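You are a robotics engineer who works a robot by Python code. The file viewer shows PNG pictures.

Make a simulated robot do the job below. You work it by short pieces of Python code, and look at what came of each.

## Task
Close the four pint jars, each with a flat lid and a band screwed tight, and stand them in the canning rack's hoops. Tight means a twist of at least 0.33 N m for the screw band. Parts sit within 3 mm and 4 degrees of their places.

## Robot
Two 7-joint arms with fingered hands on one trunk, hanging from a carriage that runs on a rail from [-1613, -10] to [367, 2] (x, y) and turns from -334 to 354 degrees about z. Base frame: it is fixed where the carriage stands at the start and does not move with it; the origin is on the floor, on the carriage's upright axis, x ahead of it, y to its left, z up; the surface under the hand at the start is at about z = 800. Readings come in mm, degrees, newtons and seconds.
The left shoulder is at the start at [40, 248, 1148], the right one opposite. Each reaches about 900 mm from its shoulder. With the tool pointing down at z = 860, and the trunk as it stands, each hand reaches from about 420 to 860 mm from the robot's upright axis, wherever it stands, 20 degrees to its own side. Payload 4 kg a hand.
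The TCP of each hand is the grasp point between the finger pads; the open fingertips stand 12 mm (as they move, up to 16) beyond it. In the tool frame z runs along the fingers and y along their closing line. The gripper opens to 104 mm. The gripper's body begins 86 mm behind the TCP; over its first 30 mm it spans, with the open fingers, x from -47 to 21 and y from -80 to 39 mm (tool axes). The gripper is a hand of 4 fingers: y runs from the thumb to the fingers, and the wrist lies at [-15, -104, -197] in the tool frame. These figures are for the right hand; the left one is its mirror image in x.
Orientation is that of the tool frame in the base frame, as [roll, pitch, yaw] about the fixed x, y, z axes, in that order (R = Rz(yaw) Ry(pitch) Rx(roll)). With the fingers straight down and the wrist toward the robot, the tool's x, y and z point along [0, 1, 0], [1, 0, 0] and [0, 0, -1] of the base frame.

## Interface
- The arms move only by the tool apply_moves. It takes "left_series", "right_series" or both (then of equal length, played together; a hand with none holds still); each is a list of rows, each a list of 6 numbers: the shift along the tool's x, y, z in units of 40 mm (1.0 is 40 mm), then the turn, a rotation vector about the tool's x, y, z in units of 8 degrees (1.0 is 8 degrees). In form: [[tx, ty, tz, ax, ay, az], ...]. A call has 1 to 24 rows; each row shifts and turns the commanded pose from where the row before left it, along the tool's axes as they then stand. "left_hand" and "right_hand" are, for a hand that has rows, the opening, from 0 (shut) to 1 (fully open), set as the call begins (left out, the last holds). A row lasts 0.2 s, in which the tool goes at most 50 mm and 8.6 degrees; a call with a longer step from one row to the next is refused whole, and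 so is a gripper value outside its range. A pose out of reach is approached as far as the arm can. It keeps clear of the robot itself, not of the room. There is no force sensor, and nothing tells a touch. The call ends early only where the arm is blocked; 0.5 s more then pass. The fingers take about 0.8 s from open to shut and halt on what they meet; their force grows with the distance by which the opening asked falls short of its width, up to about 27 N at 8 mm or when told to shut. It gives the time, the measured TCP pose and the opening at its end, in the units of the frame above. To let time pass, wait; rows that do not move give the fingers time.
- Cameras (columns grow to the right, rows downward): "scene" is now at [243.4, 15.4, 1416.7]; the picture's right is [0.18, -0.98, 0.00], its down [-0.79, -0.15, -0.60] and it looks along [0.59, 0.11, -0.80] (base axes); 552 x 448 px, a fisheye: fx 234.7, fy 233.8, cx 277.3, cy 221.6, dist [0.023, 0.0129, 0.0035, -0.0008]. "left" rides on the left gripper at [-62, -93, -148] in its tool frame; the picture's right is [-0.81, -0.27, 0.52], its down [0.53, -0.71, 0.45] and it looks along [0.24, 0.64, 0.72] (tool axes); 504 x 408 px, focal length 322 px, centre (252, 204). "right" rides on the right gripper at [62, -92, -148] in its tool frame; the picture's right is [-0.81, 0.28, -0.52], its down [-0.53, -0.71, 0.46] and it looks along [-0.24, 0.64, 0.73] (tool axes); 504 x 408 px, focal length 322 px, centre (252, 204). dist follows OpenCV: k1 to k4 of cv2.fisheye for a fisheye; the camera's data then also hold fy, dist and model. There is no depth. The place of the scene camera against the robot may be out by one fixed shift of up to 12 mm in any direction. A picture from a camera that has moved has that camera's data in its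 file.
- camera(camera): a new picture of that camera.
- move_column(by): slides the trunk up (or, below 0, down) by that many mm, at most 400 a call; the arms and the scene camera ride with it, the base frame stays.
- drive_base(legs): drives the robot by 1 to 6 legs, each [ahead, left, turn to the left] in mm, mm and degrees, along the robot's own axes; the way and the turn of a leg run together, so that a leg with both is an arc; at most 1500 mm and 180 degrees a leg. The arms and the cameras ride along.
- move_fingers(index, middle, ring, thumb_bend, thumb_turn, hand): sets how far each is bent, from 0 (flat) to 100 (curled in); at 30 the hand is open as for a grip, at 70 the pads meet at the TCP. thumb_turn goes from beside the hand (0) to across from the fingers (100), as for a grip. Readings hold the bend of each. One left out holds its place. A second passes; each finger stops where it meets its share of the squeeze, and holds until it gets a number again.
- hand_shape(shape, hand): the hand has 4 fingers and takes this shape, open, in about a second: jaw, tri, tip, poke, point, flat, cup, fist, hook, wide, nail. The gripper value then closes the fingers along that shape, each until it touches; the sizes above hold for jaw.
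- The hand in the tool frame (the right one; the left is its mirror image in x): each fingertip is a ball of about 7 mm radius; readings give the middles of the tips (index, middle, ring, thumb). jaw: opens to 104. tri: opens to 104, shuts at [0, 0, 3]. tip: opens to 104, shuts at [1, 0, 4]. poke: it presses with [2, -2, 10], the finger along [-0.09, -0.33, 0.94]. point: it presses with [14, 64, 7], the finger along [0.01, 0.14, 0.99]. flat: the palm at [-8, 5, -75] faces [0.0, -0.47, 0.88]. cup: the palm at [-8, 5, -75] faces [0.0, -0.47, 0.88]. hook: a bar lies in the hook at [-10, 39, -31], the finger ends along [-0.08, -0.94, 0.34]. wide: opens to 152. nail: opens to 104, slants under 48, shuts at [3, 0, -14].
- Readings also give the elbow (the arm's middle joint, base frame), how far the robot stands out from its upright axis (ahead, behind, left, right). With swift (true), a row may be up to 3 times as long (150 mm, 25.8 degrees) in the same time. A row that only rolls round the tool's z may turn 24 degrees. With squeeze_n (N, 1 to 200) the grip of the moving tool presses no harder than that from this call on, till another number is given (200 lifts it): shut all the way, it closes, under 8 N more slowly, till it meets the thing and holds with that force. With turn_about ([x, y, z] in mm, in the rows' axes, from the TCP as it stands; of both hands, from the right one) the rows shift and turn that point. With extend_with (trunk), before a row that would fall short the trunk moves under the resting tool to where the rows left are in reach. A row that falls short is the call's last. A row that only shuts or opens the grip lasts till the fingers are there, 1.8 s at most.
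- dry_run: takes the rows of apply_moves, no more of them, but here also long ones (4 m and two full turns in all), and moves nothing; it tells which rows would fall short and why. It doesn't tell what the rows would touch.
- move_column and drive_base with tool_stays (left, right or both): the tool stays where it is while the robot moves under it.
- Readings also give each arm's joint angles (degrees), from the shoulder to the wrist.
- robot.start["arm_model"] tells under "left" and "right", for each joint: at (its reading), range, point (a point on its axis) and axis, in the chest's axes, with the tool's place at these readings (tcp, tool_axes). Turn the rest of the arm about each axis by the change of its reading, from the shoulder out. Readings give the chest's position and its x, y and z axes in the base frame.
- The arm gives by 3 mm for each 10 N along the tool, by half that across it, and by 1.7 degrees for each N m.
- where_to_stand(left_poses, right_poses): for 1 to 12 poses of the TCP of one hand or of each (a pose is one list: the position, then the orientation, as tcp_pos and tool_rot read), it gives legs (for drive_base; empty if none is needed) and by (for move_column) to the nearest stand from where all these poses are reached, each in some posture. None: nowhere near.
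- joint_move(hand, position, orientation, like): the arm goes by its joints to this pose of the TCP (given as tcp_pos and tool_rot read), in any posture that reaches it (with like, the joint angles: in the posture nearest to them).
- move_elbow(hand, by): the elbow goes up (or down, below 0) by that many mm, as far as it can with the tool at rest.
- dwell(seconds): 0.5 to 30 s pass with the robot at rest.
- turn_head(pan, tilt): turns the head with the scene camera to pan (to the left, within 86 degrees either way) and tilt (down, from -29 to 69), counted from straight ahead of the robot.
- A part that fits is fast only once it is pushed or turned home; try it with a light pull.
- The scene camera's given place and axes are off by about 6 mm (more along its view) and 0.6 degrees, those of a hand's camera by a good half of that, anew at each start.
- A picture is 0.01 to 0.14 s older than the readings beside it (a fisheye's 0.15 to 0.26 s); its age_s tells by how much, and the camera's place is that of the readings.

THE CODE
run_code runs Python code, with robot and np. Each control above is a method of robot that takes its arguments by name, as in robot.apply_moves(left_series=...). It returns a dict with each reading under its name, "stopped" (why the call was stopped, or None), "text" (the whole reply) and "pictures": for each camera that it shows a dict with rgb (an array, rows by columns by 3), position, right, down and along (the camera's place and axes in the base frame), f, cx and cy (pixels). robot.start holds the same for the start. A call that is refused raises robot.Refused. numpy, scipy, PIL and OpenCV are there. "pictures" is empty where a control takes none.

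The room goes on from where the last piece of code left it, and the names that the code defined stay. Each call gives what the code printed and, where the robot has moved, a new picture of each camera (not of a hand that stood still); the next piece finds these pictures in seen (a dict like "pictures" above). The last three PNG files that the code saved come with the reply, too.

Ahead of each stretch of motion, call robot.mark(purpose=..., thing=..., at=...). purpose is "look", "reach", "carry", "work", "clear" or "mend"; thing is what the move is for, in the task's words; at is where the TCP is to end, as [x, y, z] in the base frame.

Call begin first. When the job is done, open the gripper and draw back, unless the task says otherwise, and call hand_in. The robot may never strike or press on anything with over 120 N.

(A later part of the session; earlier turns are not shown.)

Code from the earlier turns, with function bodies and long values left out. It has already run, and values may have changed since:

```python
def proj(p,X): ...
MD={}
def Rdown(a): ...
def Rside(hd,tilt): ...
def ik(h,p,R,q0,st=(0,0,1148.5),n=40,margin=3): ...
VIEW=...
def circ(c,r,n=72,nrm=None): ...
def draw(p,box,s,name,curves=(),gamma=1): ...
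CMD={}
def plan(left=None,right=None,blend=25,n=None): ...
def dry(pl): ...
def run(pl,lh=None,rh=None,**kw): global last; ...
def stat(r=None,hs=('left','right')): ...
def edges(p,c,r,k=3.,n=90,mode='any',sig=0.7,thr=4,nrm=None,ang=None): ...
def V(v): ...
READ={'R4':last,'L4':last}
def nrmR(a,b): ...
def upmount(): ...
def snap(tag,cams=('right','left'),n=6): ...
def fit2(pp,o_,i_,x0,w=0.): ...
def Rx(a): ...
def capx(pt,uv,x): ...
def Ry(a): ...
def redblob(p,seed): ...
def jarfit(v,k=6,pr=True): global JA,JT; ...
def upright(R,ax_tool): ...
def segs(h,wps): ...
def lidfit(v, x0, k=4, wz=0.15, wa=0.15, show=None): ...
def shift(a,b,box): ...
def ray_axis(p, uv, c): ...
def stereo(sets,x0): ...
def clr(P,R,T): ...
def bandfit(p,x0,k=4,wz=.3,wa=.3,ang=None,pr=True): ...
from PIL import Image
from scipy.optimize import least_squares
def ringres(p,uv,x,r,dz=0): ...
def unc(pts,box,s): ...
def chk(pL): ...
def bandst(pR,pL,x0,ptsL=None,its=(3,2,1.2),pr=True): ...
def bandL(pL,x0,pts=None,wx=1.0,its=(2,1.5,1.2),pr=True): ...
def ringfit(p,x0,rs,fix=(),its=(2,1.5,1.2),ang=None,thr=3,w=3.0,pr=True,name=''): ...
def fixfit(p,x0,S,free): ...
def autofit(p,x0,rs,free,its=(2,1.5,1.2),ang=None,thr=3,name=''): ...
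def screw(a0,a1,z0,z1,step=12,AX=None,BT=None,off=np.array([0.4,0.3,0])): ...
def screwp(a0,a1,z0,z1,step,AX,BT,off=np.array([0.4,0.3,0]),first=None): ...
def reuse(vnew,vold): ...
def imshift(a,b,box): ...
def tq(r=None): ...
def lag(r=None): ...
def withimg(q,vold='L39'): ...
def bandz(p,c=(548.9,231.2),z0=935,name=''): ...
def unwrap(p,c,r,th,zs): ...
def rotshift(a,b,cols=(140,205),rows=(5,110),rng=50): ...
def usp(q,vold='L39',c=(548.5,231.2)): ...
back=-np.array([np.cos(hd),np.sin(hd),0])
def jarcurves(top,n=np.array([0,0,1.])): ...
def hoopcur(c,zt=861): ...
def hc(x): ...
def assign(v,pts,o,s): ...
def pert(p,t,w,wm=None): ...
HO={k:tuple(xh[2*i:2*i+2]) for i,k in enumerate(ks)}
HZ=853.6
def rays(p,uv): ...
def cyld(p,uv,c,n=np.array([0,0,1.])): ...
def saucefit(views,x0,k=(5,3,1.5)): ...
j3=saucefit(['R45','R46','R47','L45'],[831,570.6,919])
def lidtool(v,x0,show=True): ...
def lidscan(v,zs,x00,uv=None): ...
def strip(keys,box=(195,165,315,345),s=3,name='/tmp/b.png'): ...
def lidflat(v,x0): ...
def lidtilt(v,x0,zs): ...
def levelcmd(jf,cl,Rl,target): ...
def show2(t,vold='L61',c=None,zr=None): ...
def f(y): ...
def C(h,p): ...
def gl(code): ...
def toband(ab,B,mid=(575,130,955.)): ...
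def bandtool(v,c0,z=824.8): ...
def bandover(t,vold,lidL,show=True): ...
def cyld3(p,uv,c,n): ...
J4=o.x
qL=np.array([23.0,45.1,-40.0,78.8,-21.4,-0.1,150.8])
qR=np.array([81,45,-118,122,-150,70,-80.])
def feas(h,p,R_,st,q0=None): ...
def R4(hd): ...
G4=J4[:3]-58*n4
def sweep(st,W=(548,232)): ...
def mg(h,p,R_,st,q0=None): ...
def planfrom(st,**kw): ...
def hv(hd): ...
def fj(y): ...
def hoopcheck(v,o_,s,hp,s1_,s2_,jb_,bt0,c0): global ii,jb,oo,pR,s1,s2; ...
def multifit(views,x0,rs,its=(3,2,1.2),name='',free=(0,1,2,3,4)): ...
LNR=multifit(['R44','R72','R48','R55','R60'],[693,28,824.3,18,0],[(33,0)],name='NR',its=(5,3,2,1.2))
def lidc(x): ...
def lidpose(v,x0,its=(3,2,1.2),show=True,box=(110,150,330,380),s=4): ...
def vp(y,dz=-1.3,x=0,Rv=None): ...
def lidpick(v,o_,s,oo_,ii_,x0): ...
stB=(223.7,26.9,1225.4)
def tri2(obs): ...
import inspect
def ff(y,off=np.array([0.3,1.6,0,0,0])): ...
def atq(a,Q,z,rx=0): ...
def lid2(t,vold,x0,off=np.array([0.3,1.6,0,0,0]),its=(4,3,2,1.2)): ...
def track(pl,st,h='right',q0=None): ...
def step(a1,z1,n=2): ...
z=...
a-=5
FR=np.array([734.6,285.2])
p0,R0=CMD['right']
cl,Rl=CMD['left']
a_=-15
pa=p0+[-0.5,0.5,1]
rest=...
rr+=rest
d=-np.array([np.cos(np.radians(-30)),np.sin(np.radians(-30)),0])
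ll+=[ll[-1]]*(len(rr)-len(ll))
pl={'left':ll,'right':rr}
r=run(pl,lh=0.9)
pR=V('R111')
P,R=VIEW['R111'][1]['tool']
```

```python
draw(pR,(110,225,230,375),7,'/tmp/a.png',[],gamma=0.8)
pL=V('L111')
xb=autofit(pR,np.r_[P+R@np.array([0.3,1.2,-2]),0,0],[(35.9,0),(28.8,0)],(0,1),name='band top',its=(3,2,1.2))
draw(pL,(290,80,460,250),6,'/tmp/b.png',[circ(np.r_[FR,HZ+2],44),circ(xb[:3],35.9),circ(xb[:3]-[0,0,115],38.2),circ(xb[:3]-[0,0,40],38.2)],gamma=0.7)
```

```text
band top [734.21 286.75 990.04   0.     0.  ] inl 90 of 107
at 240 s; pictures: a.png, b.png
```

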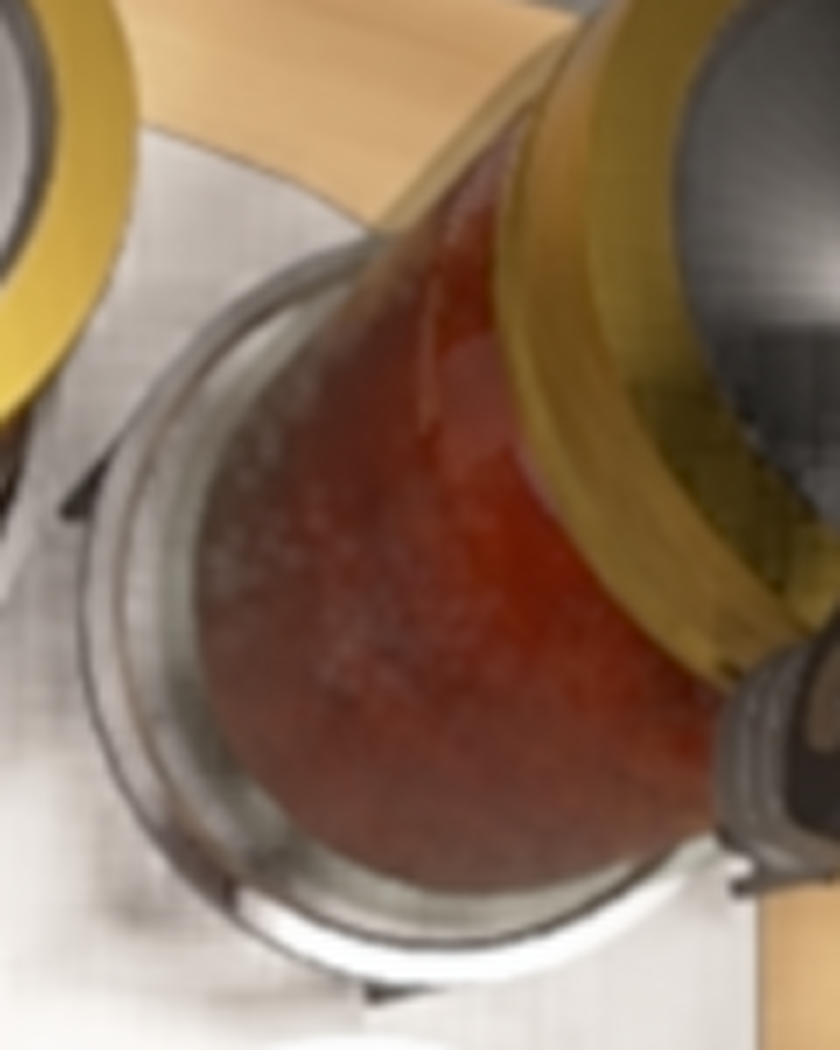

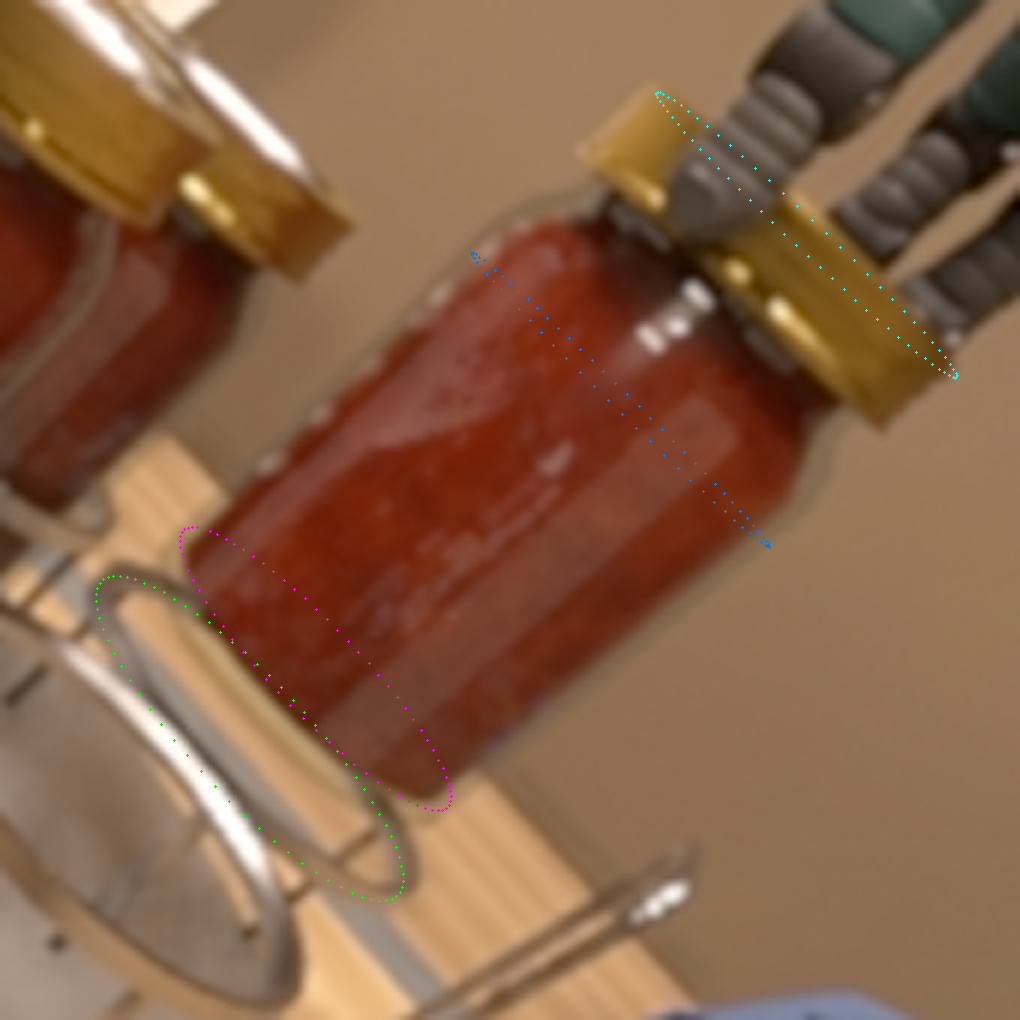

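```python
y,xh=hoopcheck('R111',(110,225),7,[(350,255),(270,295),(200,355),(145,435),(110,520),(100,620),(118,720),(160,810),(220,885),(290,935),(370,962),(450,968),(540,950),(620,910)],
  [(500,85),(450,145),(395,215),(300,320),(235,390)],[(700,845),(660,868)],[(175,500),(158,580),(165,680),(200,780),(260,860),(340,915),(430,937),(520,930)],(0.3,1.2,-2),FR)
```

```text
hoop [736.2 284.2] [-0.8 -0.2  0.1  0.3 -0.1 -0.   0.3  0.3 -0.1 -0.4 -0.2 -0.1  0.1  0.1]
band top [734.21 286.75 990.04   0.     0.  ] inl 90 of 107
[ 1.87 -0.22 -2.01]
[734.  287.  990.9  -0.2   1.3] [ 0.6  0.3 -0.2 -0.2  0.  -2.9 -2.1 -0.1  0.   0.3  0.  -0.3 -0.5 -0.   0.4] foot [731.21 286.52 868.88] foot-hoop [-5.   2.3] top-hoop [-2.24  2.83]
at 240 s; pictures: none, as the robot has not moved
```

```python
p0,R0=CMD['right']
c=np.array(y[:3]); n=nrmR(-0.1,0.7)[:,2]
p1,R1=levelcmd((c,n),p0,R0,[736.3,284.2,c[2]])
pe=p1.copy(); pe[2]=936.0
robot.mark(purpose='carry',thing='jar 3 into the canning rack hoop',at=[float(v) for v in pe])
zs=[985.5,980,972,962,952,944,939,936.5]
r=run({'right':[(np.r_[p1[:2],z_],R1) for z_ in zs]}); stat(r,['right'])
snap('112')
pR=V('R112'); pL=reuse('L112','L111'); P,R=VIEW['R112'][1]['tool']
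xb=autofit(pR,np.r_[P+R@np.array([1.8,-0.2,-2]),0,0],[(35.9,0),(28.8,0)],(0,1),name='band top',its=(3,2,1.2)); print(R.T@(xb[:3]-P))
draw(pR,(110,200,260,390),5,'/tmp/a.png',[circ(np.r_[xh[:2],HZ+2],44)],gamma=0.8)
draw(pL,(260,110,430,280),6,'/tmp/b.png',[circ(np.r_[735,283.9,HZ+2],44),circ(xb[:3],35.9)],gamma=0.7)
```

```text
t 242.5 stopped None chest [223.5, 0.9, 1228.3]
right pos [735.2 282.9 938.3] rot [179.5, -0.3, 75.0] err [-1.78  0.54  1.8 ] [ 0.06  0.14 -0.  ] w 62.5
   q [93.0, 2.8, -108.6, 77.1, -116.4, 90.2, -60.0] elbow [658.1, -45.9, 1234.7]
   tips [[9.3, 39.1, 3.9], [-8.8, 37.9, 4.3], [-25.7, -4.1, -66.2], [0.3, -42.9, 3.4]] bend [46.0, 47.0, 100.0, 47.0, 99.0]
band top [735.4  284.99 940.93   0.     0.  ] inl 96 of 110
[ 1.94 -0.07 -2.  ]
at 243 s; pictures: scene, right, a.png, b.png
```

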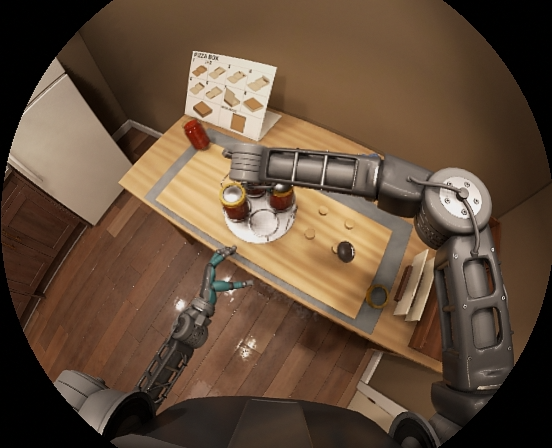

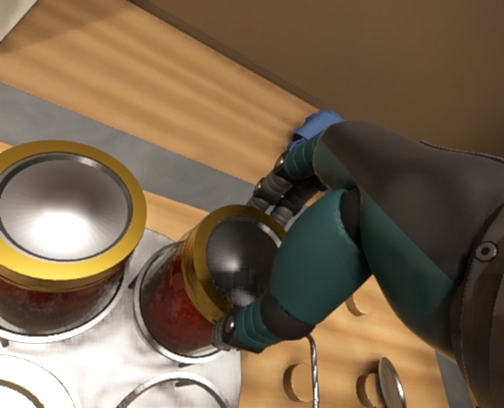

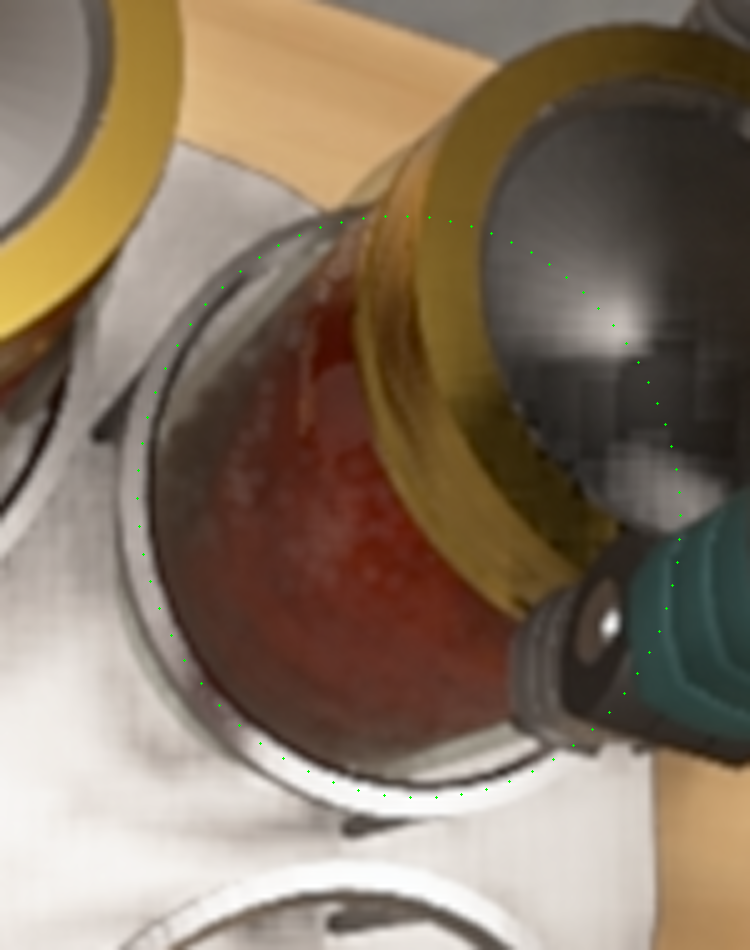

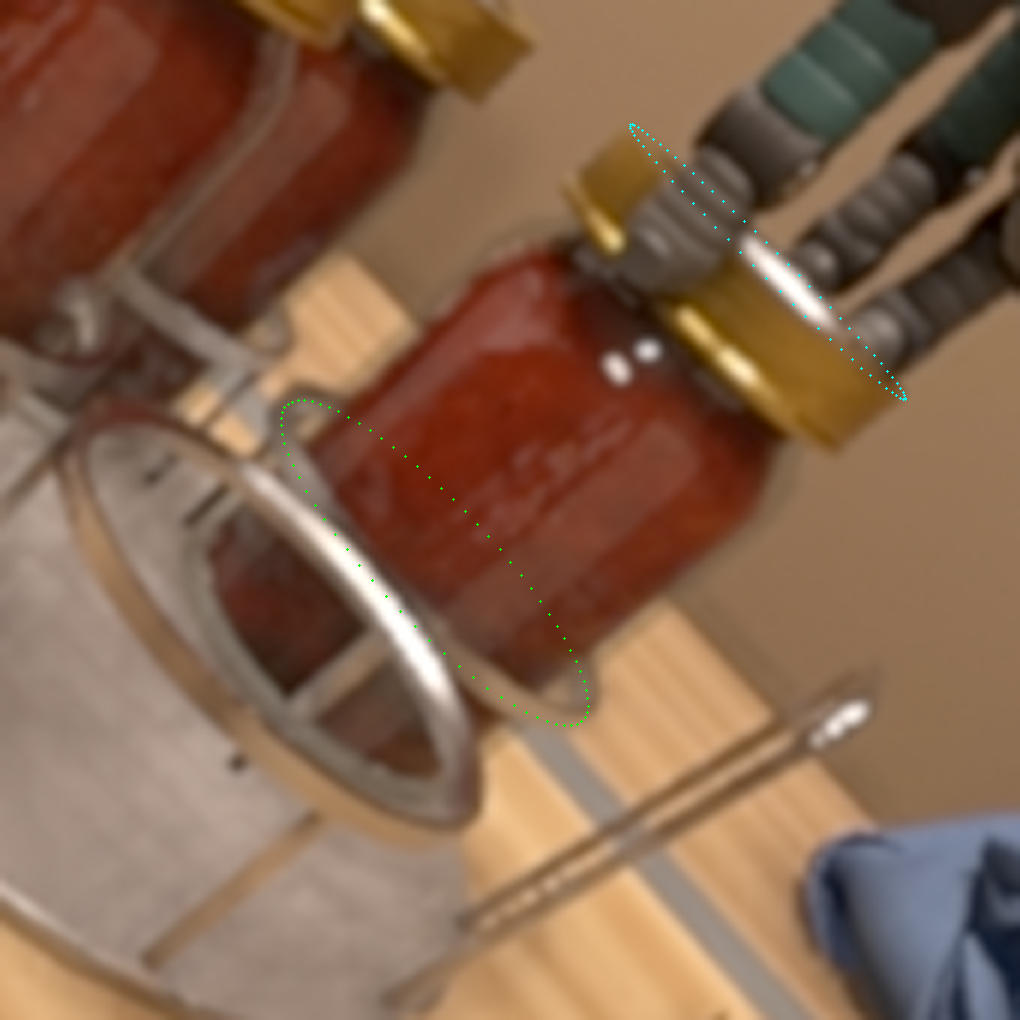

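```python
p0,R0=CMD['right']
r=run({'right':[(p0+[0,-0.3,-2],R0)]}); stat(r,['right'])
snap('113')
print(imshift(V('L112'),V('L113'),(320,150,400,230)))
pR=V('R113'); P,R=VIEW['R113'][1]['tool']
xb=autofit(pR,np.r_[P+R@np.array([1.8,-0.2,-2]),0,0],[(35.9,0),(28.8,0)],(0,1),name='band top',its=(3,2,1.2)); print(R.T@(xb[:3]-P))
```

```text
t 243.2 stopped None chest [223.4, 1.0, 1228.3]
right pos [736.7 283.4 936.9] rot [179.5, -0.3, 75.0] err [-0.28  1.34  2.4 ] [ 0.06  0.14 -0.  ] w 62.5
   q [92.9, 2.6, -108.7, 76.9, -116.5, 90.1, -60.0] elbow [656.0, -43.1, 1235.5]
   tips [[9.3, 39.1, 3.9], [-8.8, 37.9, 4.3], [-25.7, -4.1, -66.2], [0.3, -42.9, 3.4]] bend [46.0, 47.0, 100.0, 47.0, 99.0]
[-1.29  0.84]
band top [736.37 284.76 938.64   0.     0.  ] inl 103 of 116
[ 1.93 -0.07 -2.  ]
at 243 s; pictures: scene
```

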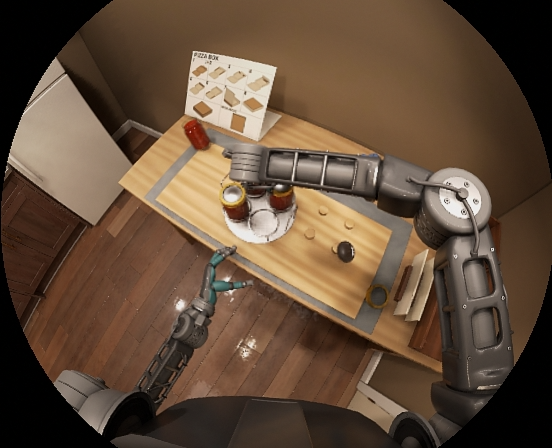

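```python
print(J4,G4,LNR,qL,qR)
W2=np.array([560,130.])
def rep(st):
    s='st %s\n'%(st,)
    s+=' jar4 '+' '.join('%d:%s'%(hd,feas('left',G4,R4(hd),st)) for hd in (-10,0,10,20,30,40))+'\n'
    s+=' Lhold W2 '+' '.join('%d:%s'%(hd,feas('left',np.r_[W2,863],Rside(hd,18),st)) for hd in (-60,-50,-40,-30,-20,-10))+'\n'
    s+=' lidNR '+' '.join('%d:%s'%(a,feas('right',[694,60,839],Rdown(a)@Rx(10),st)) for a in (-100,-90,-80,-60,-30,0,25))+'\n'
    s+=' band4 '+' '.join('%d:%s'%(a,feas('right',[622,-117,819],Rdown(a),st)) for a in (-45,-30,-15,0,15))+'\n'
    s+=' screw '+' '.join('%d:%s'%(a,feas('right',np.r_[W2,938],Rdown(a),st)) for a in (95,50,0,-50,-90,-130,-170,-230))+'\n'
    s+=' hoopNR '+' '.join('%d:%s'%(a,feas('right',[636.5,285,936],Rdown(a),st)) for a in (-60,-30,0,30))+'\n'
    print(s)
rep(stB); rep((190,13,1215))
```

```text
[811.88 723.29 913.62 -15.98   0.86] [811.03 707.32 857.87] [694.36  32.47 820.56  20.67   3.38] [ 23.   45.1 -40.   78.8 -21.4  -0.1 150.8] [  81.   45. -118.  122. -150.   70.  -80.]
st (223.7, 26.9, 1225.4)
 jar4 -10:  --   0: 23j4  10: 28j4  20: 20j2  30:  --   40:  --  
 Lhold W2 -60: 23j4  -50: 21j4  -40: 21j4  -30: 22j4  -20: 21j2  -10: 18j7 
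 lidNR -100: 23j6  -90: 22j6  -80: 22j6  -60: 22j6  -30: 24j6  0: 24j4  25: 23j4 
 band4 -45:  7j4  -30:  3j4  -15:  --   0:  --   15:  -- !
 screw 95: 10j4  50:  4j4  0: 13j4  -50: 21j6  -90: 20j6  -130: 23j6  -170:  --   -230:  --  
 hoopNR -60:  7j2  -30: 14j2  0: 25j2  30: 34j5 

st (190, 13, 1215)
 jar4 -10: 36j7  0: 37j7  10: 40j7  20: 36j2  30: 24j2  40: 14j7 
 Lhold W2 -60: 18j4  -50: 17j4  -40: 17j4  -30: 18j4  -20: 20j2  -10: 17j7 
 lidNR -100: 22j6  -90: 22j6  -80: 23j6  -60: 23j6  -30: 27j6  0: 33j5  25: 33j5 
 band4 -45: 18j6  -30: 15j4  -15: 11j4  0:  5j5  15:  -- !
 screw 95:  --   50: 17j4  0: 24j4  -50: 15j2  -90: 12j2  -130: 17j2  -170: 25j6  -230:  --  
 hoopNR -60:  --   -30:  --   0: 12j2  30: 21j2
at 243 s; pictures: none, as the robot has not moved
```

```python
def trk(h,path,st,q0):
    q=np.array(q0,float); m=MD[h]['rng']; worst=99; ey=0
    for i,(p,R_) in enumerate(path):
        q,e1,e2,pts=ik(h,p,R_,q,st,n=50 if i==0 else 22)
        if e1>1.5 or e2>1: return i,-1,ey,q
        worst=min(worst,np.minimum(q-m[:,0],m[:,1]-q).min()); ey=min(ey,pts[3][1])
    return len(path),worst,ey,q
q95=np.array([102.5,27.7,-114.3,119.9,-111.9,35.8,-143.8]); qb=np.array([90.6,64.1,-127.7,125.5,-152,72,-64.4])
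def screwrange(W,st):
    q0=ik('right',np.r_[W,938],Rdown(0),[100,10,-108,110,-120,95,-45],st,n=60)[0]
    up=[(np.r_[W,938],Rdown(a)) for a in range(0,140,10)]; dn=[(np.r_[W,936],Rdown(a)) for a in range(0,-290,-10)]
    i,w,ey,_=trk('right',up,st,q0); j,w2,ey2,_=trk('right',dn,st,q0)
    return (i-1)*10,-(j-1)*10,int(min(ey,ey2))
for st_ in [stB,(223.7,26.9,1260),(223.7,26.9,1290),(223.7,20,1225),(200,20,1225),(190,13,1215),(200,17,1240)]:
    print(st_,'W1',screwrange([549,231],st_),'W2',screwrange(W2,st_),'W3',screwrange([560,180],st_))
    print('   band4',[ (a,feas('right',[622,-117,819],Rdown(a),st_,q0=qb)) for a in (-30,-15,0)],'jar4',[(hd,feas('left',G4,R4(hd),st_)) for hd in (0,10,20)],'hoop',[feas('right',[636.5,285,936],Rdown(a),st_) for a in (-15,0,30)])
```

```text
(223.7, 26.9, 1225.4) W1 (100, -280, -180) W2 (100, -240, -295) W3 (100, -280, -239)
   band4 [(-30, '  3j4 '), (-15, '  --  '), (0, '  --  ')] jar4 [(0, ' 23j4 '), (10, ' 28j4 '), (20, ' 20j2 ')] hoop [' 19j2 ', ' 25j2 ', ' 34j5 ']
(223.7, 26.9, 1260) W1 (100, -280, -184) W2 (110, -240, -296) W3 (110, -240, -235)
   band4 [(-30, '  8j4 '), (-15, '  --  '), (0, '  --  ')] jar4 [(0, '  --  '), (10, '  --  '), (20, '  --  ')] hoop [' 18j2 ', ' 24j2 ', ' 32j5 ']
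(223.7, 26.9, 1290) W1 (110, -280, -187) W2 (110, -280, -300) W3 (110, -240, -240)
   band4 [(-30, '  9j5 '), (-15, '  --  '), (0, '  --  ')] jar4 [(0, '  --  '), (10, '  --  '), (20, '  --  ')] hoop [' 18j2 ', ' 24j2 ', ' 30j5 ']
(223.7, 20, 1225) W1 (130, -280, -189) W2 (100, -250, -298) W3 (100, -280, -246)
   band4 [(-30, '  7j4 '), (-15, '  4j4 '), (0, '  --  ')] jar4 [(0, ' 37j7 '), (10, ' 40j7 '), (20, ' 31j2 ')] hoop [' 12j2 ', ' 18j2 ', ' 28j2 ']
(200, 20, 1225) W1 (120, -280, -192) W2 (100, -250, -301) W3 (100, -280, -247)
   band4 [(-30, ' 10j4 '), (-15, '  7j4 '), (0, '  --  ')] jar4 [(0, ' 31j4 '), (10, ' 35j4 '), (20, ' 27j2 ')] hoop [' 13j2 ', ' 19j2 ', ' 29j2 ']
(190, 13, 1215) W1 (90, -50, -197) W2 (90, -280, -305) W3 (90, -280, -251)
   band4 [(-30, ' 15j4 '), (-15, ' 11j4 '), (0, '  5j5 ')] jar4 [(0, ' 37j7 '), (10, ' 40j7 '), (20, ' 36j2 ')] hoop ['  7j2 ', ' 12j2 ', ' 21j2 ']
(200, 17, 1240) W1 (120, -70, -192) W2 (90, -280, -301) W3 (90, -280, -248)
   band4 [(-30, ' 14j4 '), (-15, '  8j5 '), (0, '  --  ')] jar4 [(0, ' 34j4 '), (10, ' 38j4 '), (20, ' 30j2 ')] hoop [' 11j2 ', ' 16j2 ', ' 25j2 ']
at 243 s; pictures: none, as the robot has not moved
```

```python
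p0,R0=CMD['right']
for a in (-45,-35,-25,-15):
    pl=plan(right=[(p0+[0,0,50],R0),(np.array([640,50,980.]),Rdown(a)),(np.array([622,-117,880.]),Rdown(a)),(np.array([622,-117,819.]),Rdown(a))])
    print(a,dry(pl))
# look at the holder
for v in ('R109','R110','R102'):
    pass
draw(V('R109'),(240,0,460,200),4,'/tmp/a.png',[],gamma=0.7)
draw(V('R102'),(280,250,504,408),4,'/tmp/b.png',[],gamma=0.7)
sc=robot.camera(camera='scene')['pictures']['scene']
Image.fromarray(sc['rgb'].astype('uint8')).crop((320,200,480,360)).resize((960,960),Image.LANCZOS).save('/tmp/c.png')
```

```text
-45 every row is in reach
right fingertips at the last pose, as now bent (base frame): [[655.0, -137.0, 816.0], [642.0, -149.0, 816.0], [601.0, -131.0, 886.0], [592.0, -86.0, 817.0]]
-35 right hand would fall short: row 11, 12 (row 11: joint 4 at its end (1 is at the shoulder); short by 8.0 mm and 0.0 degrees; another posture of the arm reaches the last pose; with extend_with the robot looks for a place from which the rows are in reach)
right fingertips at the last pose, as now bent (base frame): [[658.0, -130.0, 816.0], [647.0, -145.0, 816.0], [604.0, -134.0, 886.0], [587.0, -91.0, 817.0]]
-25 right hand would fall short: row 11, 12 (row 11: joint 4 at its end (1 is at the shoulder); short by 42.0 mm and 0.0 degrees; another posture of the arm reaches the last pose; with extend_with the robot looks for a place from which the rows are in reach)
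right fingertips at the last pose, as now bent (base frame): [[660.0, -124.0, 816.0], [652.0, -140.0, 816.0], [608.0, -137.0, 886.0], [583.0, -98.0, 817.0]]
-15 right hand would fall short: row 10, 11, 12 (row 10: joint 4 at its end (1 is at the shoulder); short by 33.0 mm and 0.0 degrees; another posture of the arm reaches the last pose; with extend_with the robot looks for a place from which the rows are in reach)
right fingertips at the last pose, as now bent (base frame): [[661.0, -117.0, 816.0], [656.0, -134.0, 816.0], [612.0, -139.0, 886.0], [581.0, -105.0, 817.0]]
at 243 s; pictures: scene, a.png, b.png, c.png
```

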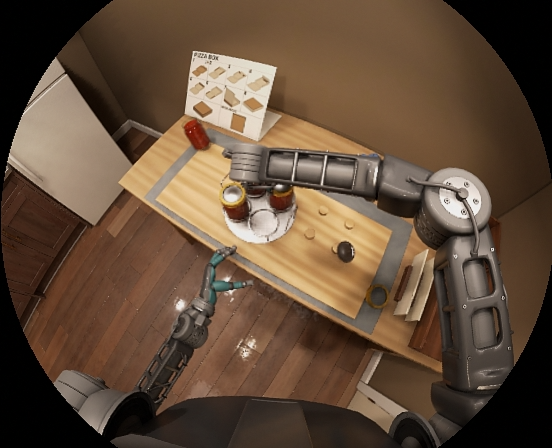

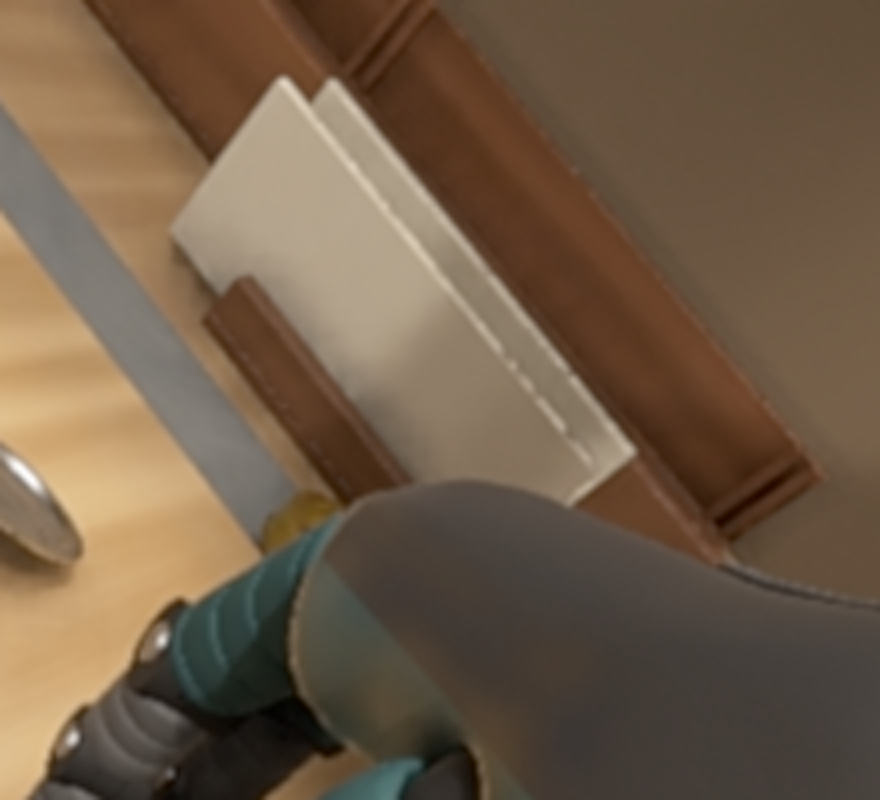

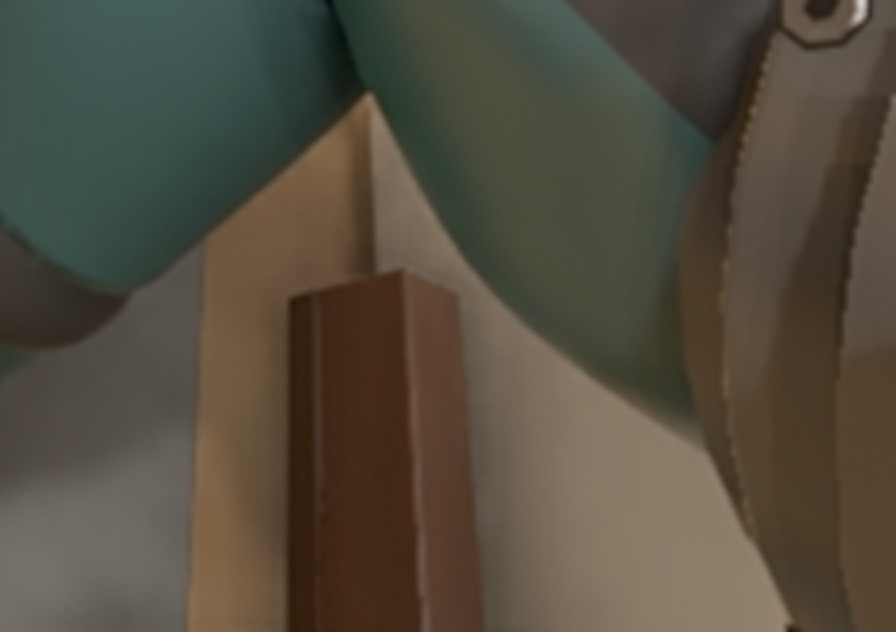

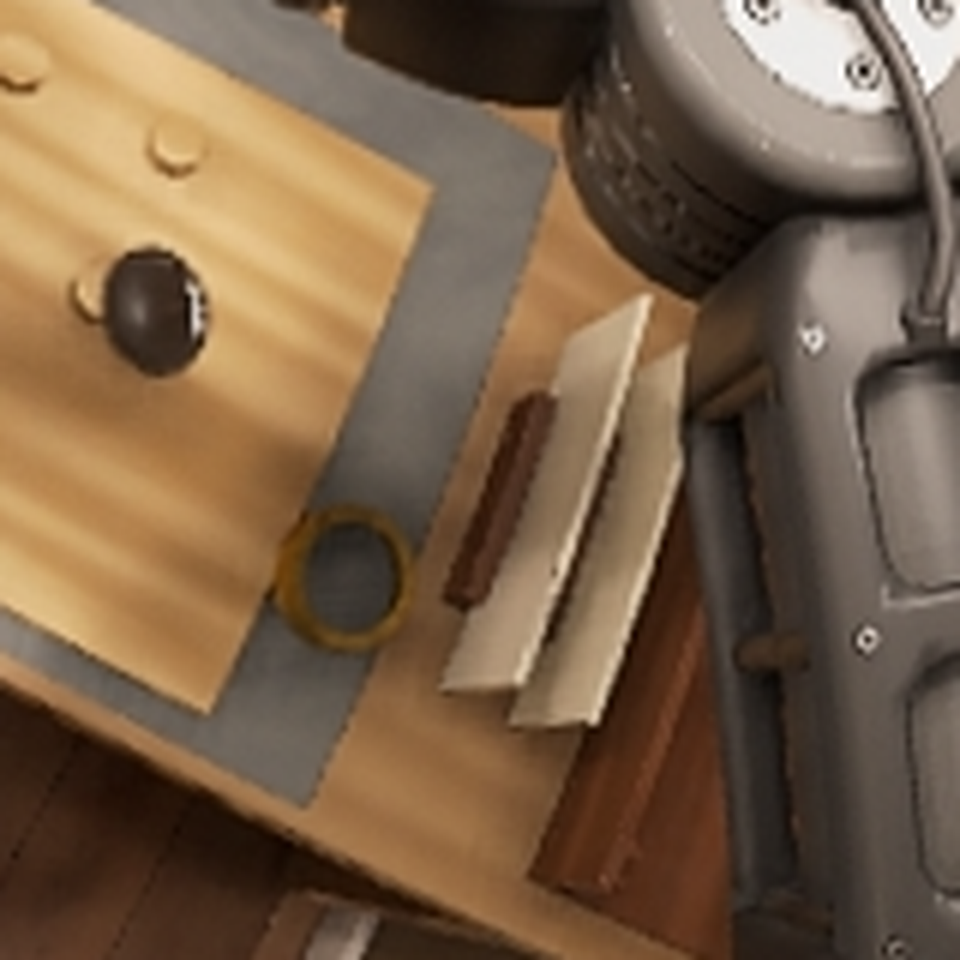

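```python
W4=np.array([556,165.]); stC=(190,13,1228)
print(screwrange(W4,stC),[ (a,feas('right',[622,-117,819],Rdown(a),stC,q0=qb)) for a in (-30,-15,0)],[feas('right',[636.5,285,z_],Rdown(a),stC) for a in (0,15,30) for z_ in (936,1005)])
print([feas('left',np.r_[W4,863],Rside(hd,18),stC) for hd in (-50,-40,-30,-20)])
# earlier left-hand poses on the way to jars 2,3
for k in READ:
    if k[0]=='L' and READ[k]['left_tcp_pos'][1]>400: print(k,READ[k]['left_tcp_pos'],READ[k]['left_tool_rot'],READ[k]['left_elbow'])
draw(V('L111'),(100,0,400,150),3,'/tmp/a.png',[circ(J4[:3],28.8,nrm=nrmR(J4[3],J4[4]))],gamma=0.7)
sc=V('S1') if 'S1' in VIEW else None
Image.fromarray(robot.camera(camera='scene')['pictures']['scene']['rgb'].astype('uint8')).crop((110,40,310,260)).resize((800,880),Image.LANCZOS).save('/tmp/c.png')
```

```text
(90, -280, -265) [(-30, ' 16j4 '), (-15, ' 11j5 '), (0, '  3j5 ')] [' 12j2 ', ' 12j2 ', ' 17j2 ', ' 18j2 ', ' 21j2 ', ' 23j2 ']
[' 18j4 ', ' 18j4 ', ' 18j4 ', ' 18j2 ']
L4 [608.8, 527.0, 861.1] [179.5, 72.5, 179.6] [74.2, 336.5, 922.4]
L5 [609.2, 524.6, 862.8] [178.7, 72.4, 178.8] [75.8, 335.6, 923.4]
L1 [509.6, 558.3, 1298.9] [180.0, 0.1, 117.1] [171.4, 564.8, 1239.8]
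L15 [609.5, 523.7, 863.3] [179.1, 72.4, 179.4] [74.6, 339.9, 924.2]
L16 [582.0, 495.4, 888.0] [179.5, 72.2, 175.2] [31.9, 352.4, 941.2]
L45 [628.3, 597.3, 864.6] [178.7, 72.1, 148.7] [94.6, 496.5, 1024.5]
L48 [701.4, 552.5, 862.6] [178.7, 72.0, 148.9] [154.2, 487.8, 1011.8]
L49 [700.9, 552.5, 860.8] [178.7, 72.1, 148.7] [155.1, 487.3, 1008.7]
L50 [703.3, 552.7, 903.5] [178.9, 72.1, 149.0] [149.1, 511.3, 1043.0]
L73 [745.3, 589.9, 866.3] [178.7, 72.6, 166.8] [200.7, 431.3, 964.9]
L74 [828.9, 568.8, 862.8] [179.0, 72.7, 167.1] [290.7, 397.8, 979.0]
L75 [829.3, 570.2, 861.8] [179.1, 72.4, 167.6] [294.4, 398.4, 981.7]
L76 [831.0, 568.8, 902.9] [179.0, 72.2, 167.1] [279.7, 422.9, 989.6]
at 243 s; pictures: a.png, c.png
```

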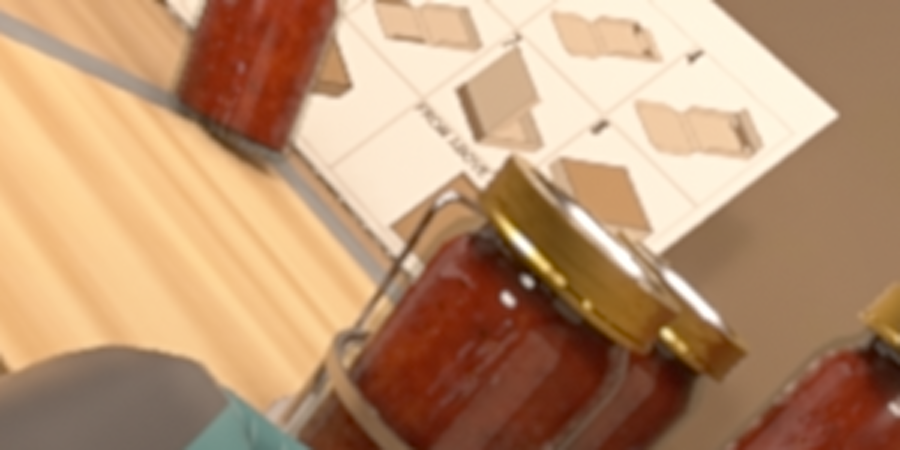

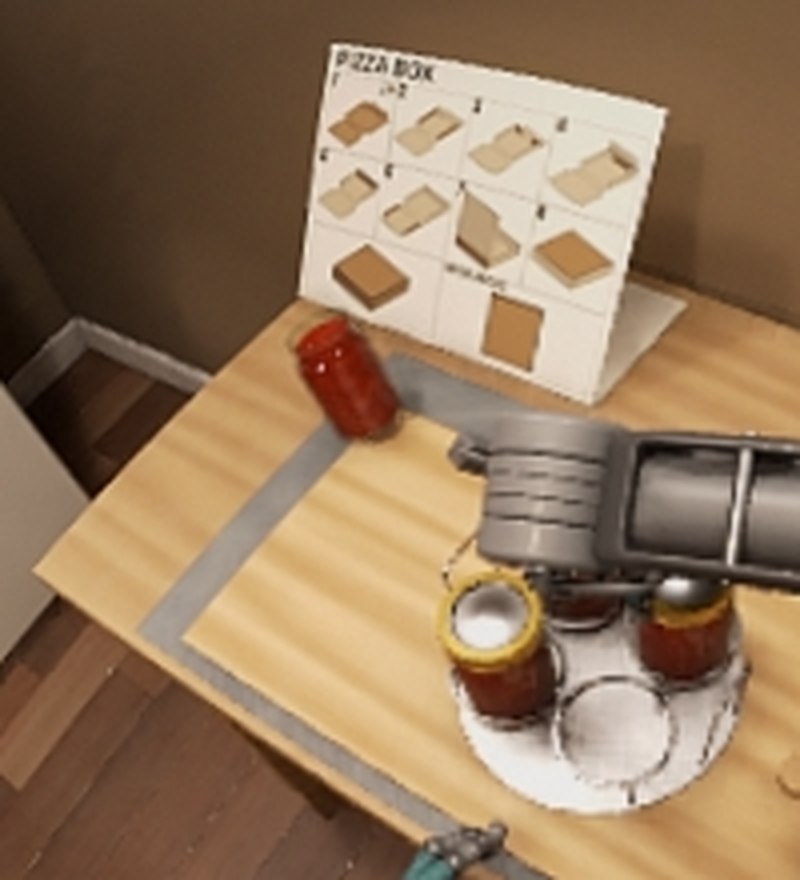

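```python
p0,R0=CMD['right']; cl,Rl=CMD['left']
hd=10; Rg=R4(hd); dh=np.array([np.cos(np.radians(hd)),np.sin(np.radians(hd)),0])
pre=G4-dh*88+[0,0,8]
ll=plan(left=[(np.array([490,380,880.]),Rside(-18,18)),(np.array([530,540,885.]),Rside(-2,18)),(np.array([640,665,880.]),nrmR(-9,0)@Rside(hd,18)),(pre,Rg)])['left']
rr=[(p0+[0,0,1],R0),(p0+[0,0,2],R0),(p0+[0,0,2.5],R0),(p0+[0,0,6],R0),(p0+[0,0,18],R0),(p0+[0,0,36],R0),(p0+[0,0,50],R0),(p0+[0,0,55],R0)]
rr+=[rr[-1]]*(len(ll)-len(rr))
pl={'left':ll,'right':rr}; print(len(ll),dry(pl)); track(pl,stB,'left')
print(dry({'left':planfrom({'left':CMD['left']},left=[(np.array([490,380,880.]),Rside(-18,18)),(np.array([530,540,885.]),Rside(-2,18)),(pre,Rg),(G4,Rg),(G4+[0,0,45],Rside(hd,18))])['left']}))
```

```text
13 every row is in reach
left fingertips at the last pose, as now bent (base frame): [[720.0, 746.0, 858.0], [714.0, 742.0, 842.0], [705.0, 737.0, 829.0], [736.0, 642.0, 881.0]]
right fingertips at the last pose, as now bent (base frame): [[776.0, 282.0, 988.0], [770.0, 264.0, 988.0], [726.0, 259.0, 1057.0], [695.0, 294.0, 988.0]]
  q [ 26.   9.   7.  68.  -9. -32. 105.] err 0.2 0.0 elbow [271. 363. 951.] min y 257 margin 14
every row is in reach
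left fingertips at the last pose, as now bent (base frame): [[806.0, 763.0, 910.0], [801.0, 763.0, 894.0], [793.0, 761.0, 880.0], [823.0, 656.0, 905.0]]
at 243 s; pictures: scene
```

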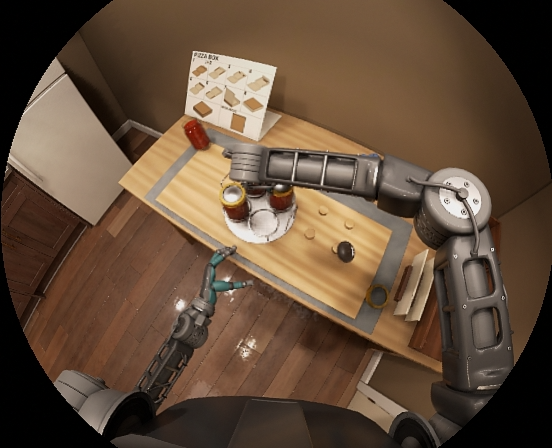

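```python
robot.mark(purpose='reach',thing='jar 4',at=[float(v) for v in pre])
r=run(pl,lh=1.0,rh=0.86); stat(r)
snap('114')
pL=V('L114'); n4=nrmR(J4[3],J4[4])
draw(pL,(100,0,504,330),2,'/tmp/a.png',[circ(J4[:3],28.8,nrm=n4),circ(J4[:3]-n4[:,2]*40,38.2,nrm=n4),circ(J4[:3]-n4[:,2]*105,38.2,nrm=n4)],gamma=0.7)
pR=V('R114')
xb=autofit(pR,np.r_[736.3,284.5,938.5,0,0],[(35.9,0),(28.8,0)],(0,1),name='band top',its=(3,2,1.2))
draw(pR,(60,160,300,408),4,'/tmp/b.png',[circ(np.r_[xh[:2],HZ+2],44),circ(xb[:3],35.9)],gamma=0.8)
```

```text
t 246.3 stopped None chest [222.9, 0.6, 1225.3]
left pos [722.8 692.6 867.2] rot [-142.4, 63.8, -135.0] err [-1.56  0.56  1.33] [ 0.03 -0.4  -0.04] w 96.8
   q [26.8, 24.7, -15.8, 68.8, -7.7, -34.5, 131.8] elbow [229.3, 430.9, 971.2]
   tips [[-4.7, 53.7, 4.5], [10.9, 58.1, 4.5], [26.8, 59.8, -0.5], [-0.5, -59.1, 1.9]] bend [32.0, 31.0, 30.0, 34.0, 97.0]
right pos [736.6 282.  991.9] rot [179.4, -0.4, 75.0] err [-0.38 -0.06  2.4 ] [ 0.13  0.02 -0.  ] w 89.5
   q [97.7, 4.0, -105.4, 79.0, -113.2, 93.7, -62.4] elbow [657.6, -47.7, 1261.3]
   tips [[8.7, 52.0, 3.5], [-8.9, 52.2, 4.3], [-25.0, -7.0, -55.3], [-0.5, -52.5, 3.0]] bend [36.0, 35.0, 95.0, 36.0, 98.0]
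band top [736.14 284.81 938.5    0.     0.  ] inl 161 of 187
at 248 s; pictures: scene, right, left, a.png, b.png
```

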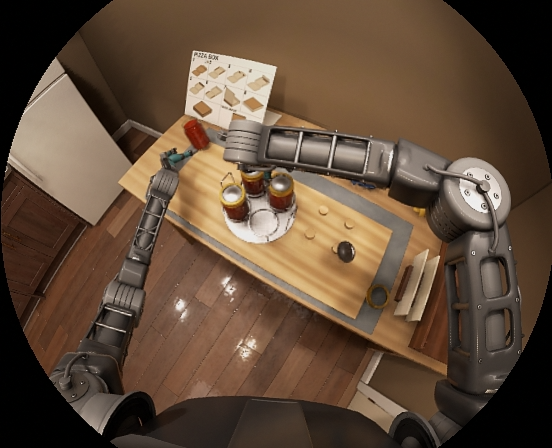

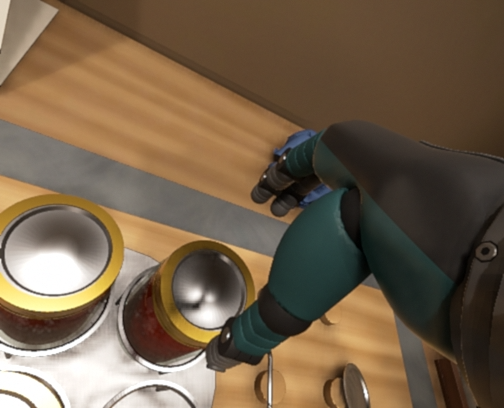

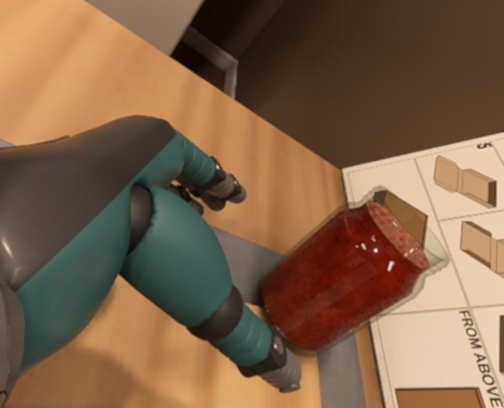

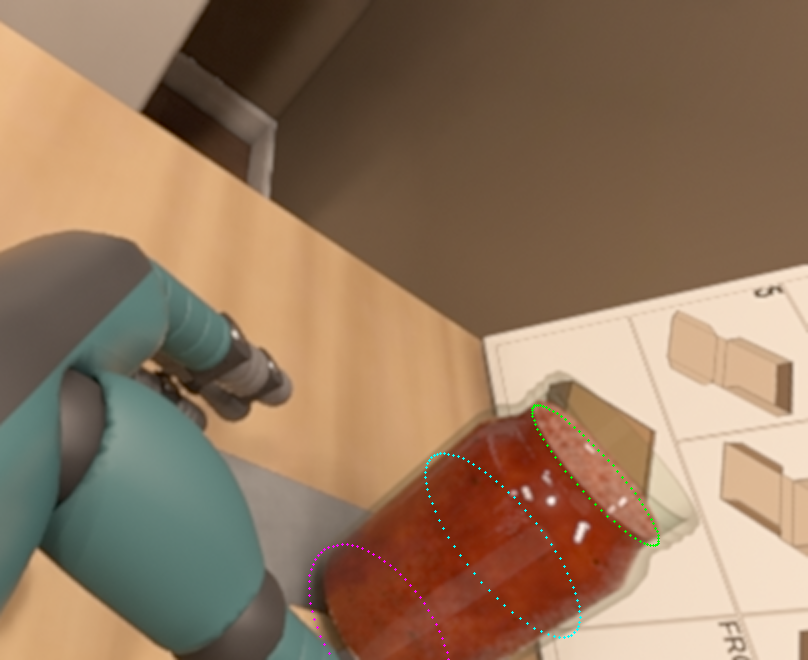

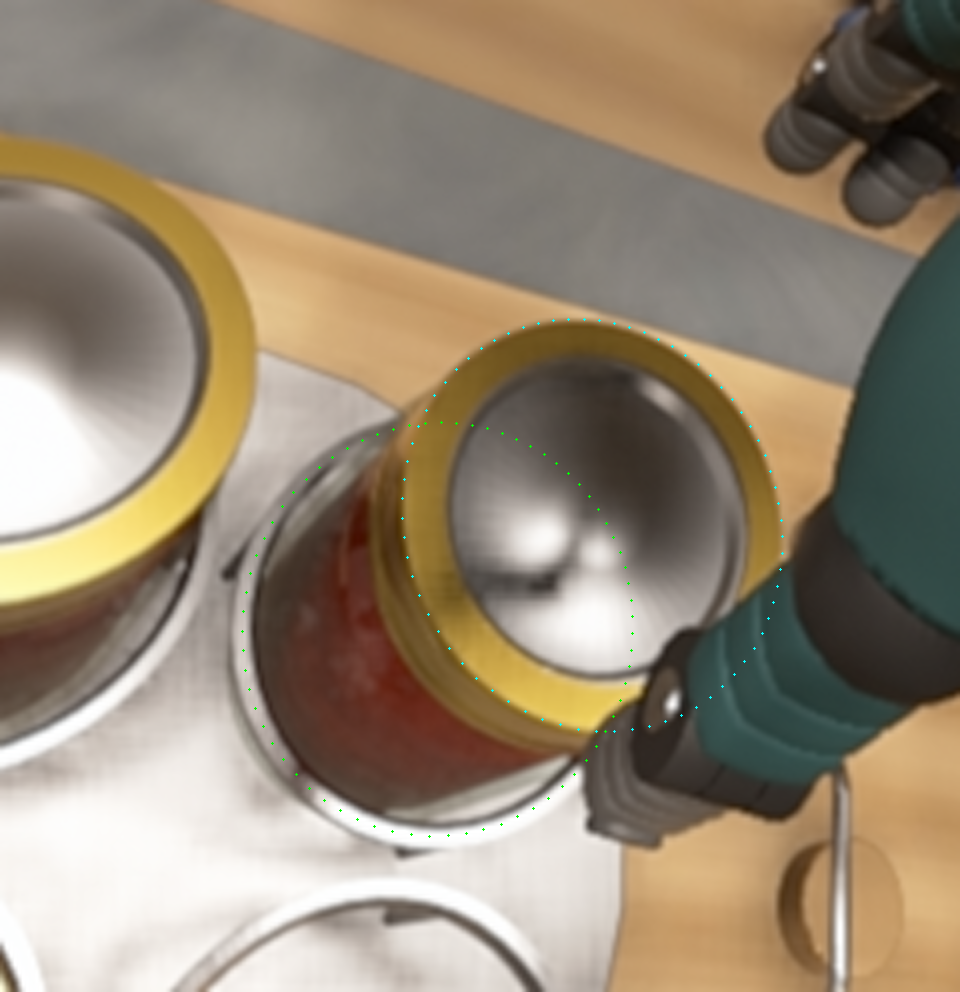

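```python
x4=autofit(pL,J4,[(28.8,0)],(0,1,2),its=(3,2,1.2),name='sauce')
views=[v for v in ('L73','L74','L75','L76','L45','L48','L50') ]
n4=nrmR(x4[3],x4[4])
draw(pL,(240,170,470,370),4,'/tmp/a.png',[circ(x4[:3],28.8,nrm=n4),circ(x4[:3]-n4[:,2]*40,38.2,nrm=n4),circ(x4[:3]-n4[:,2]*75,38.2,nrm=n4),circ(x4[:3]-n4[:,2]*107,37,nrm=n4),circ(x4[:3]+n4[:,2]*12,33.1,nrm=n4)],gamma=0.7)
P,R=VIEW['L114'][1]['tool']; print(R.T@(x4[:3]-P), R.T@n4[:,2])
for v in ('L75','L49'):
    try: 
        P,R=VIEW[v][1]['tool']; print(v,P)
    except Exception as e: print(e)
print(j3)
```

```text
sauce [809.69 723.72 915.14 -15.98   0.86] inl 84 of 113
[-79.75   1.31  67.27] [-0.95 -0.   -0.3 ]
L75 [828.71 570.81 861.75]
L49 [701.69 552.76 860.81]
[830.27 569.21 919.  ]
at 248 s; pictures: a.png
```

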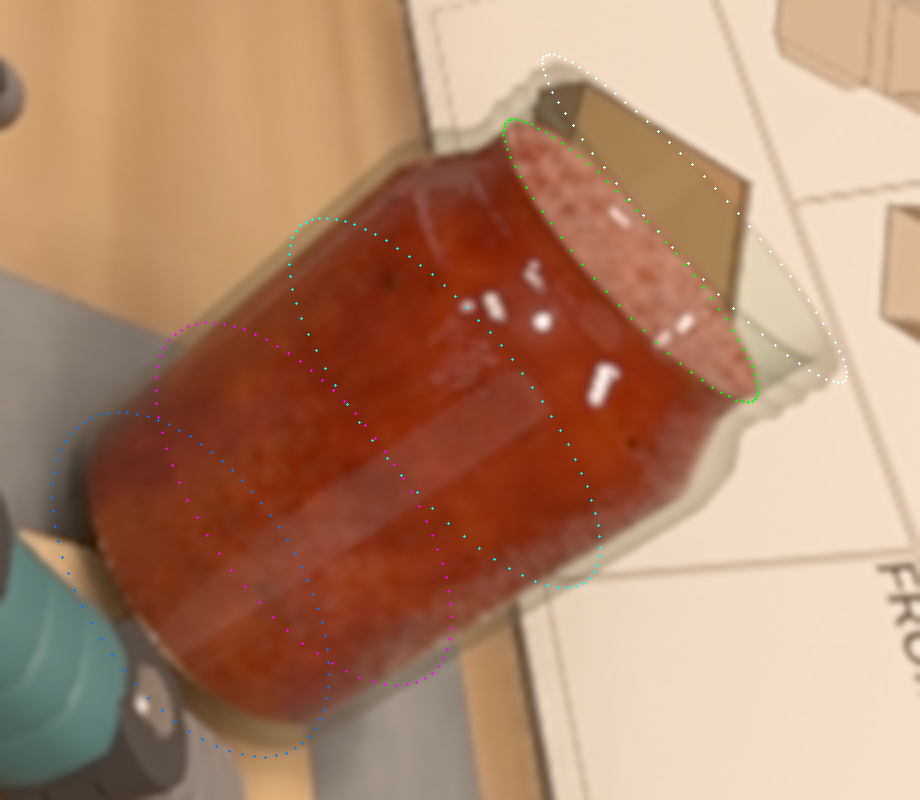

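```python
sA=unc([(390,152),(330,205),(260,265),(190,328)],(240,170),4); sB=unc([(690,510),(620,552),(530,605),(440,665),(350,722)],(240,170),4)
uv=edges(pL,x4[:3],28.8,k=1.5,nrm=n4,thr=3,n=90)
def f4(y):
    n=nrmR(y[3],y[4])[:,2]
    return np.r_[ringres(pL,uv,y,28.8),3*(np.abs(cyld3(pL,sA,y[:3],n))-38.2),3*(np.abs(cyld3(pL,sB,y[:3],n))-38.2)]
o=least_squares(f4,x4,loss='cauchy',f_scale=0.6); print(np.round(o.x,1),np.round(o.fun[-9:]/3,1)); y4=o.x
ims=[]
for v in ('L73','L74','L45','L48'):
    p=V(v); c=np.array(proj(p,y4[None,:3]-nrmR(y4[3],y4[4])[:,2]*45)).ravel(); print(v,c,p['position'])
v='L73'; p=V(v); c=np.array(proj(p,y4[None,:3]-n4[:,2]*45)).ravel().astype(int)
n5=nrmR(y4[3],y4[4])
draw(p,(max(0,c[0]-110),max(0,c[1]-110),c[0]+110,c[1]+110),4,'/tmp/a.png',[circ(y4[:3],28.8,nrm=n5),circ(y4[:3]-n5[:,2]*40,38.2,nrm=n5),circ(y4[:3]-n5[:,2]*100,38.2,nrm=n5)],gamma=0.7)
draw(pL,(240,170,470,370),4,'/tmp/b.png',[circ(y4[:3],28.8,nrm=n5),circ(y4[:3]-n5[:,2]*40,38.2,nrm=n5),circ(y4[:3]-n5[:,2]*75,38.2,nrm=n5),circ(y4[:3]-n5[:,2]*107,37,nrm=n5),circ(y4[:3]+n5[:,2]*12,33.1,nrm=n5)],gamma=0.7)
```

```text
[812.3 725.4 914.  -15.6  -0. ] [ 0.  -0.   0.1 -0.1 -0.4 -0.4 -0.7  0.1  0.4]
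L73 [242.42 142.95] [608.49 520.32 971.32]
L74 [157.48  91.77] [692.23 500.48 967.34]
L45 [271.68 131.82] [478.18 573.56 969.36]
L48 [211.33  93.64] [551.6  529.46 967.02]
at 248 s; pictures: a.png, b.png
```

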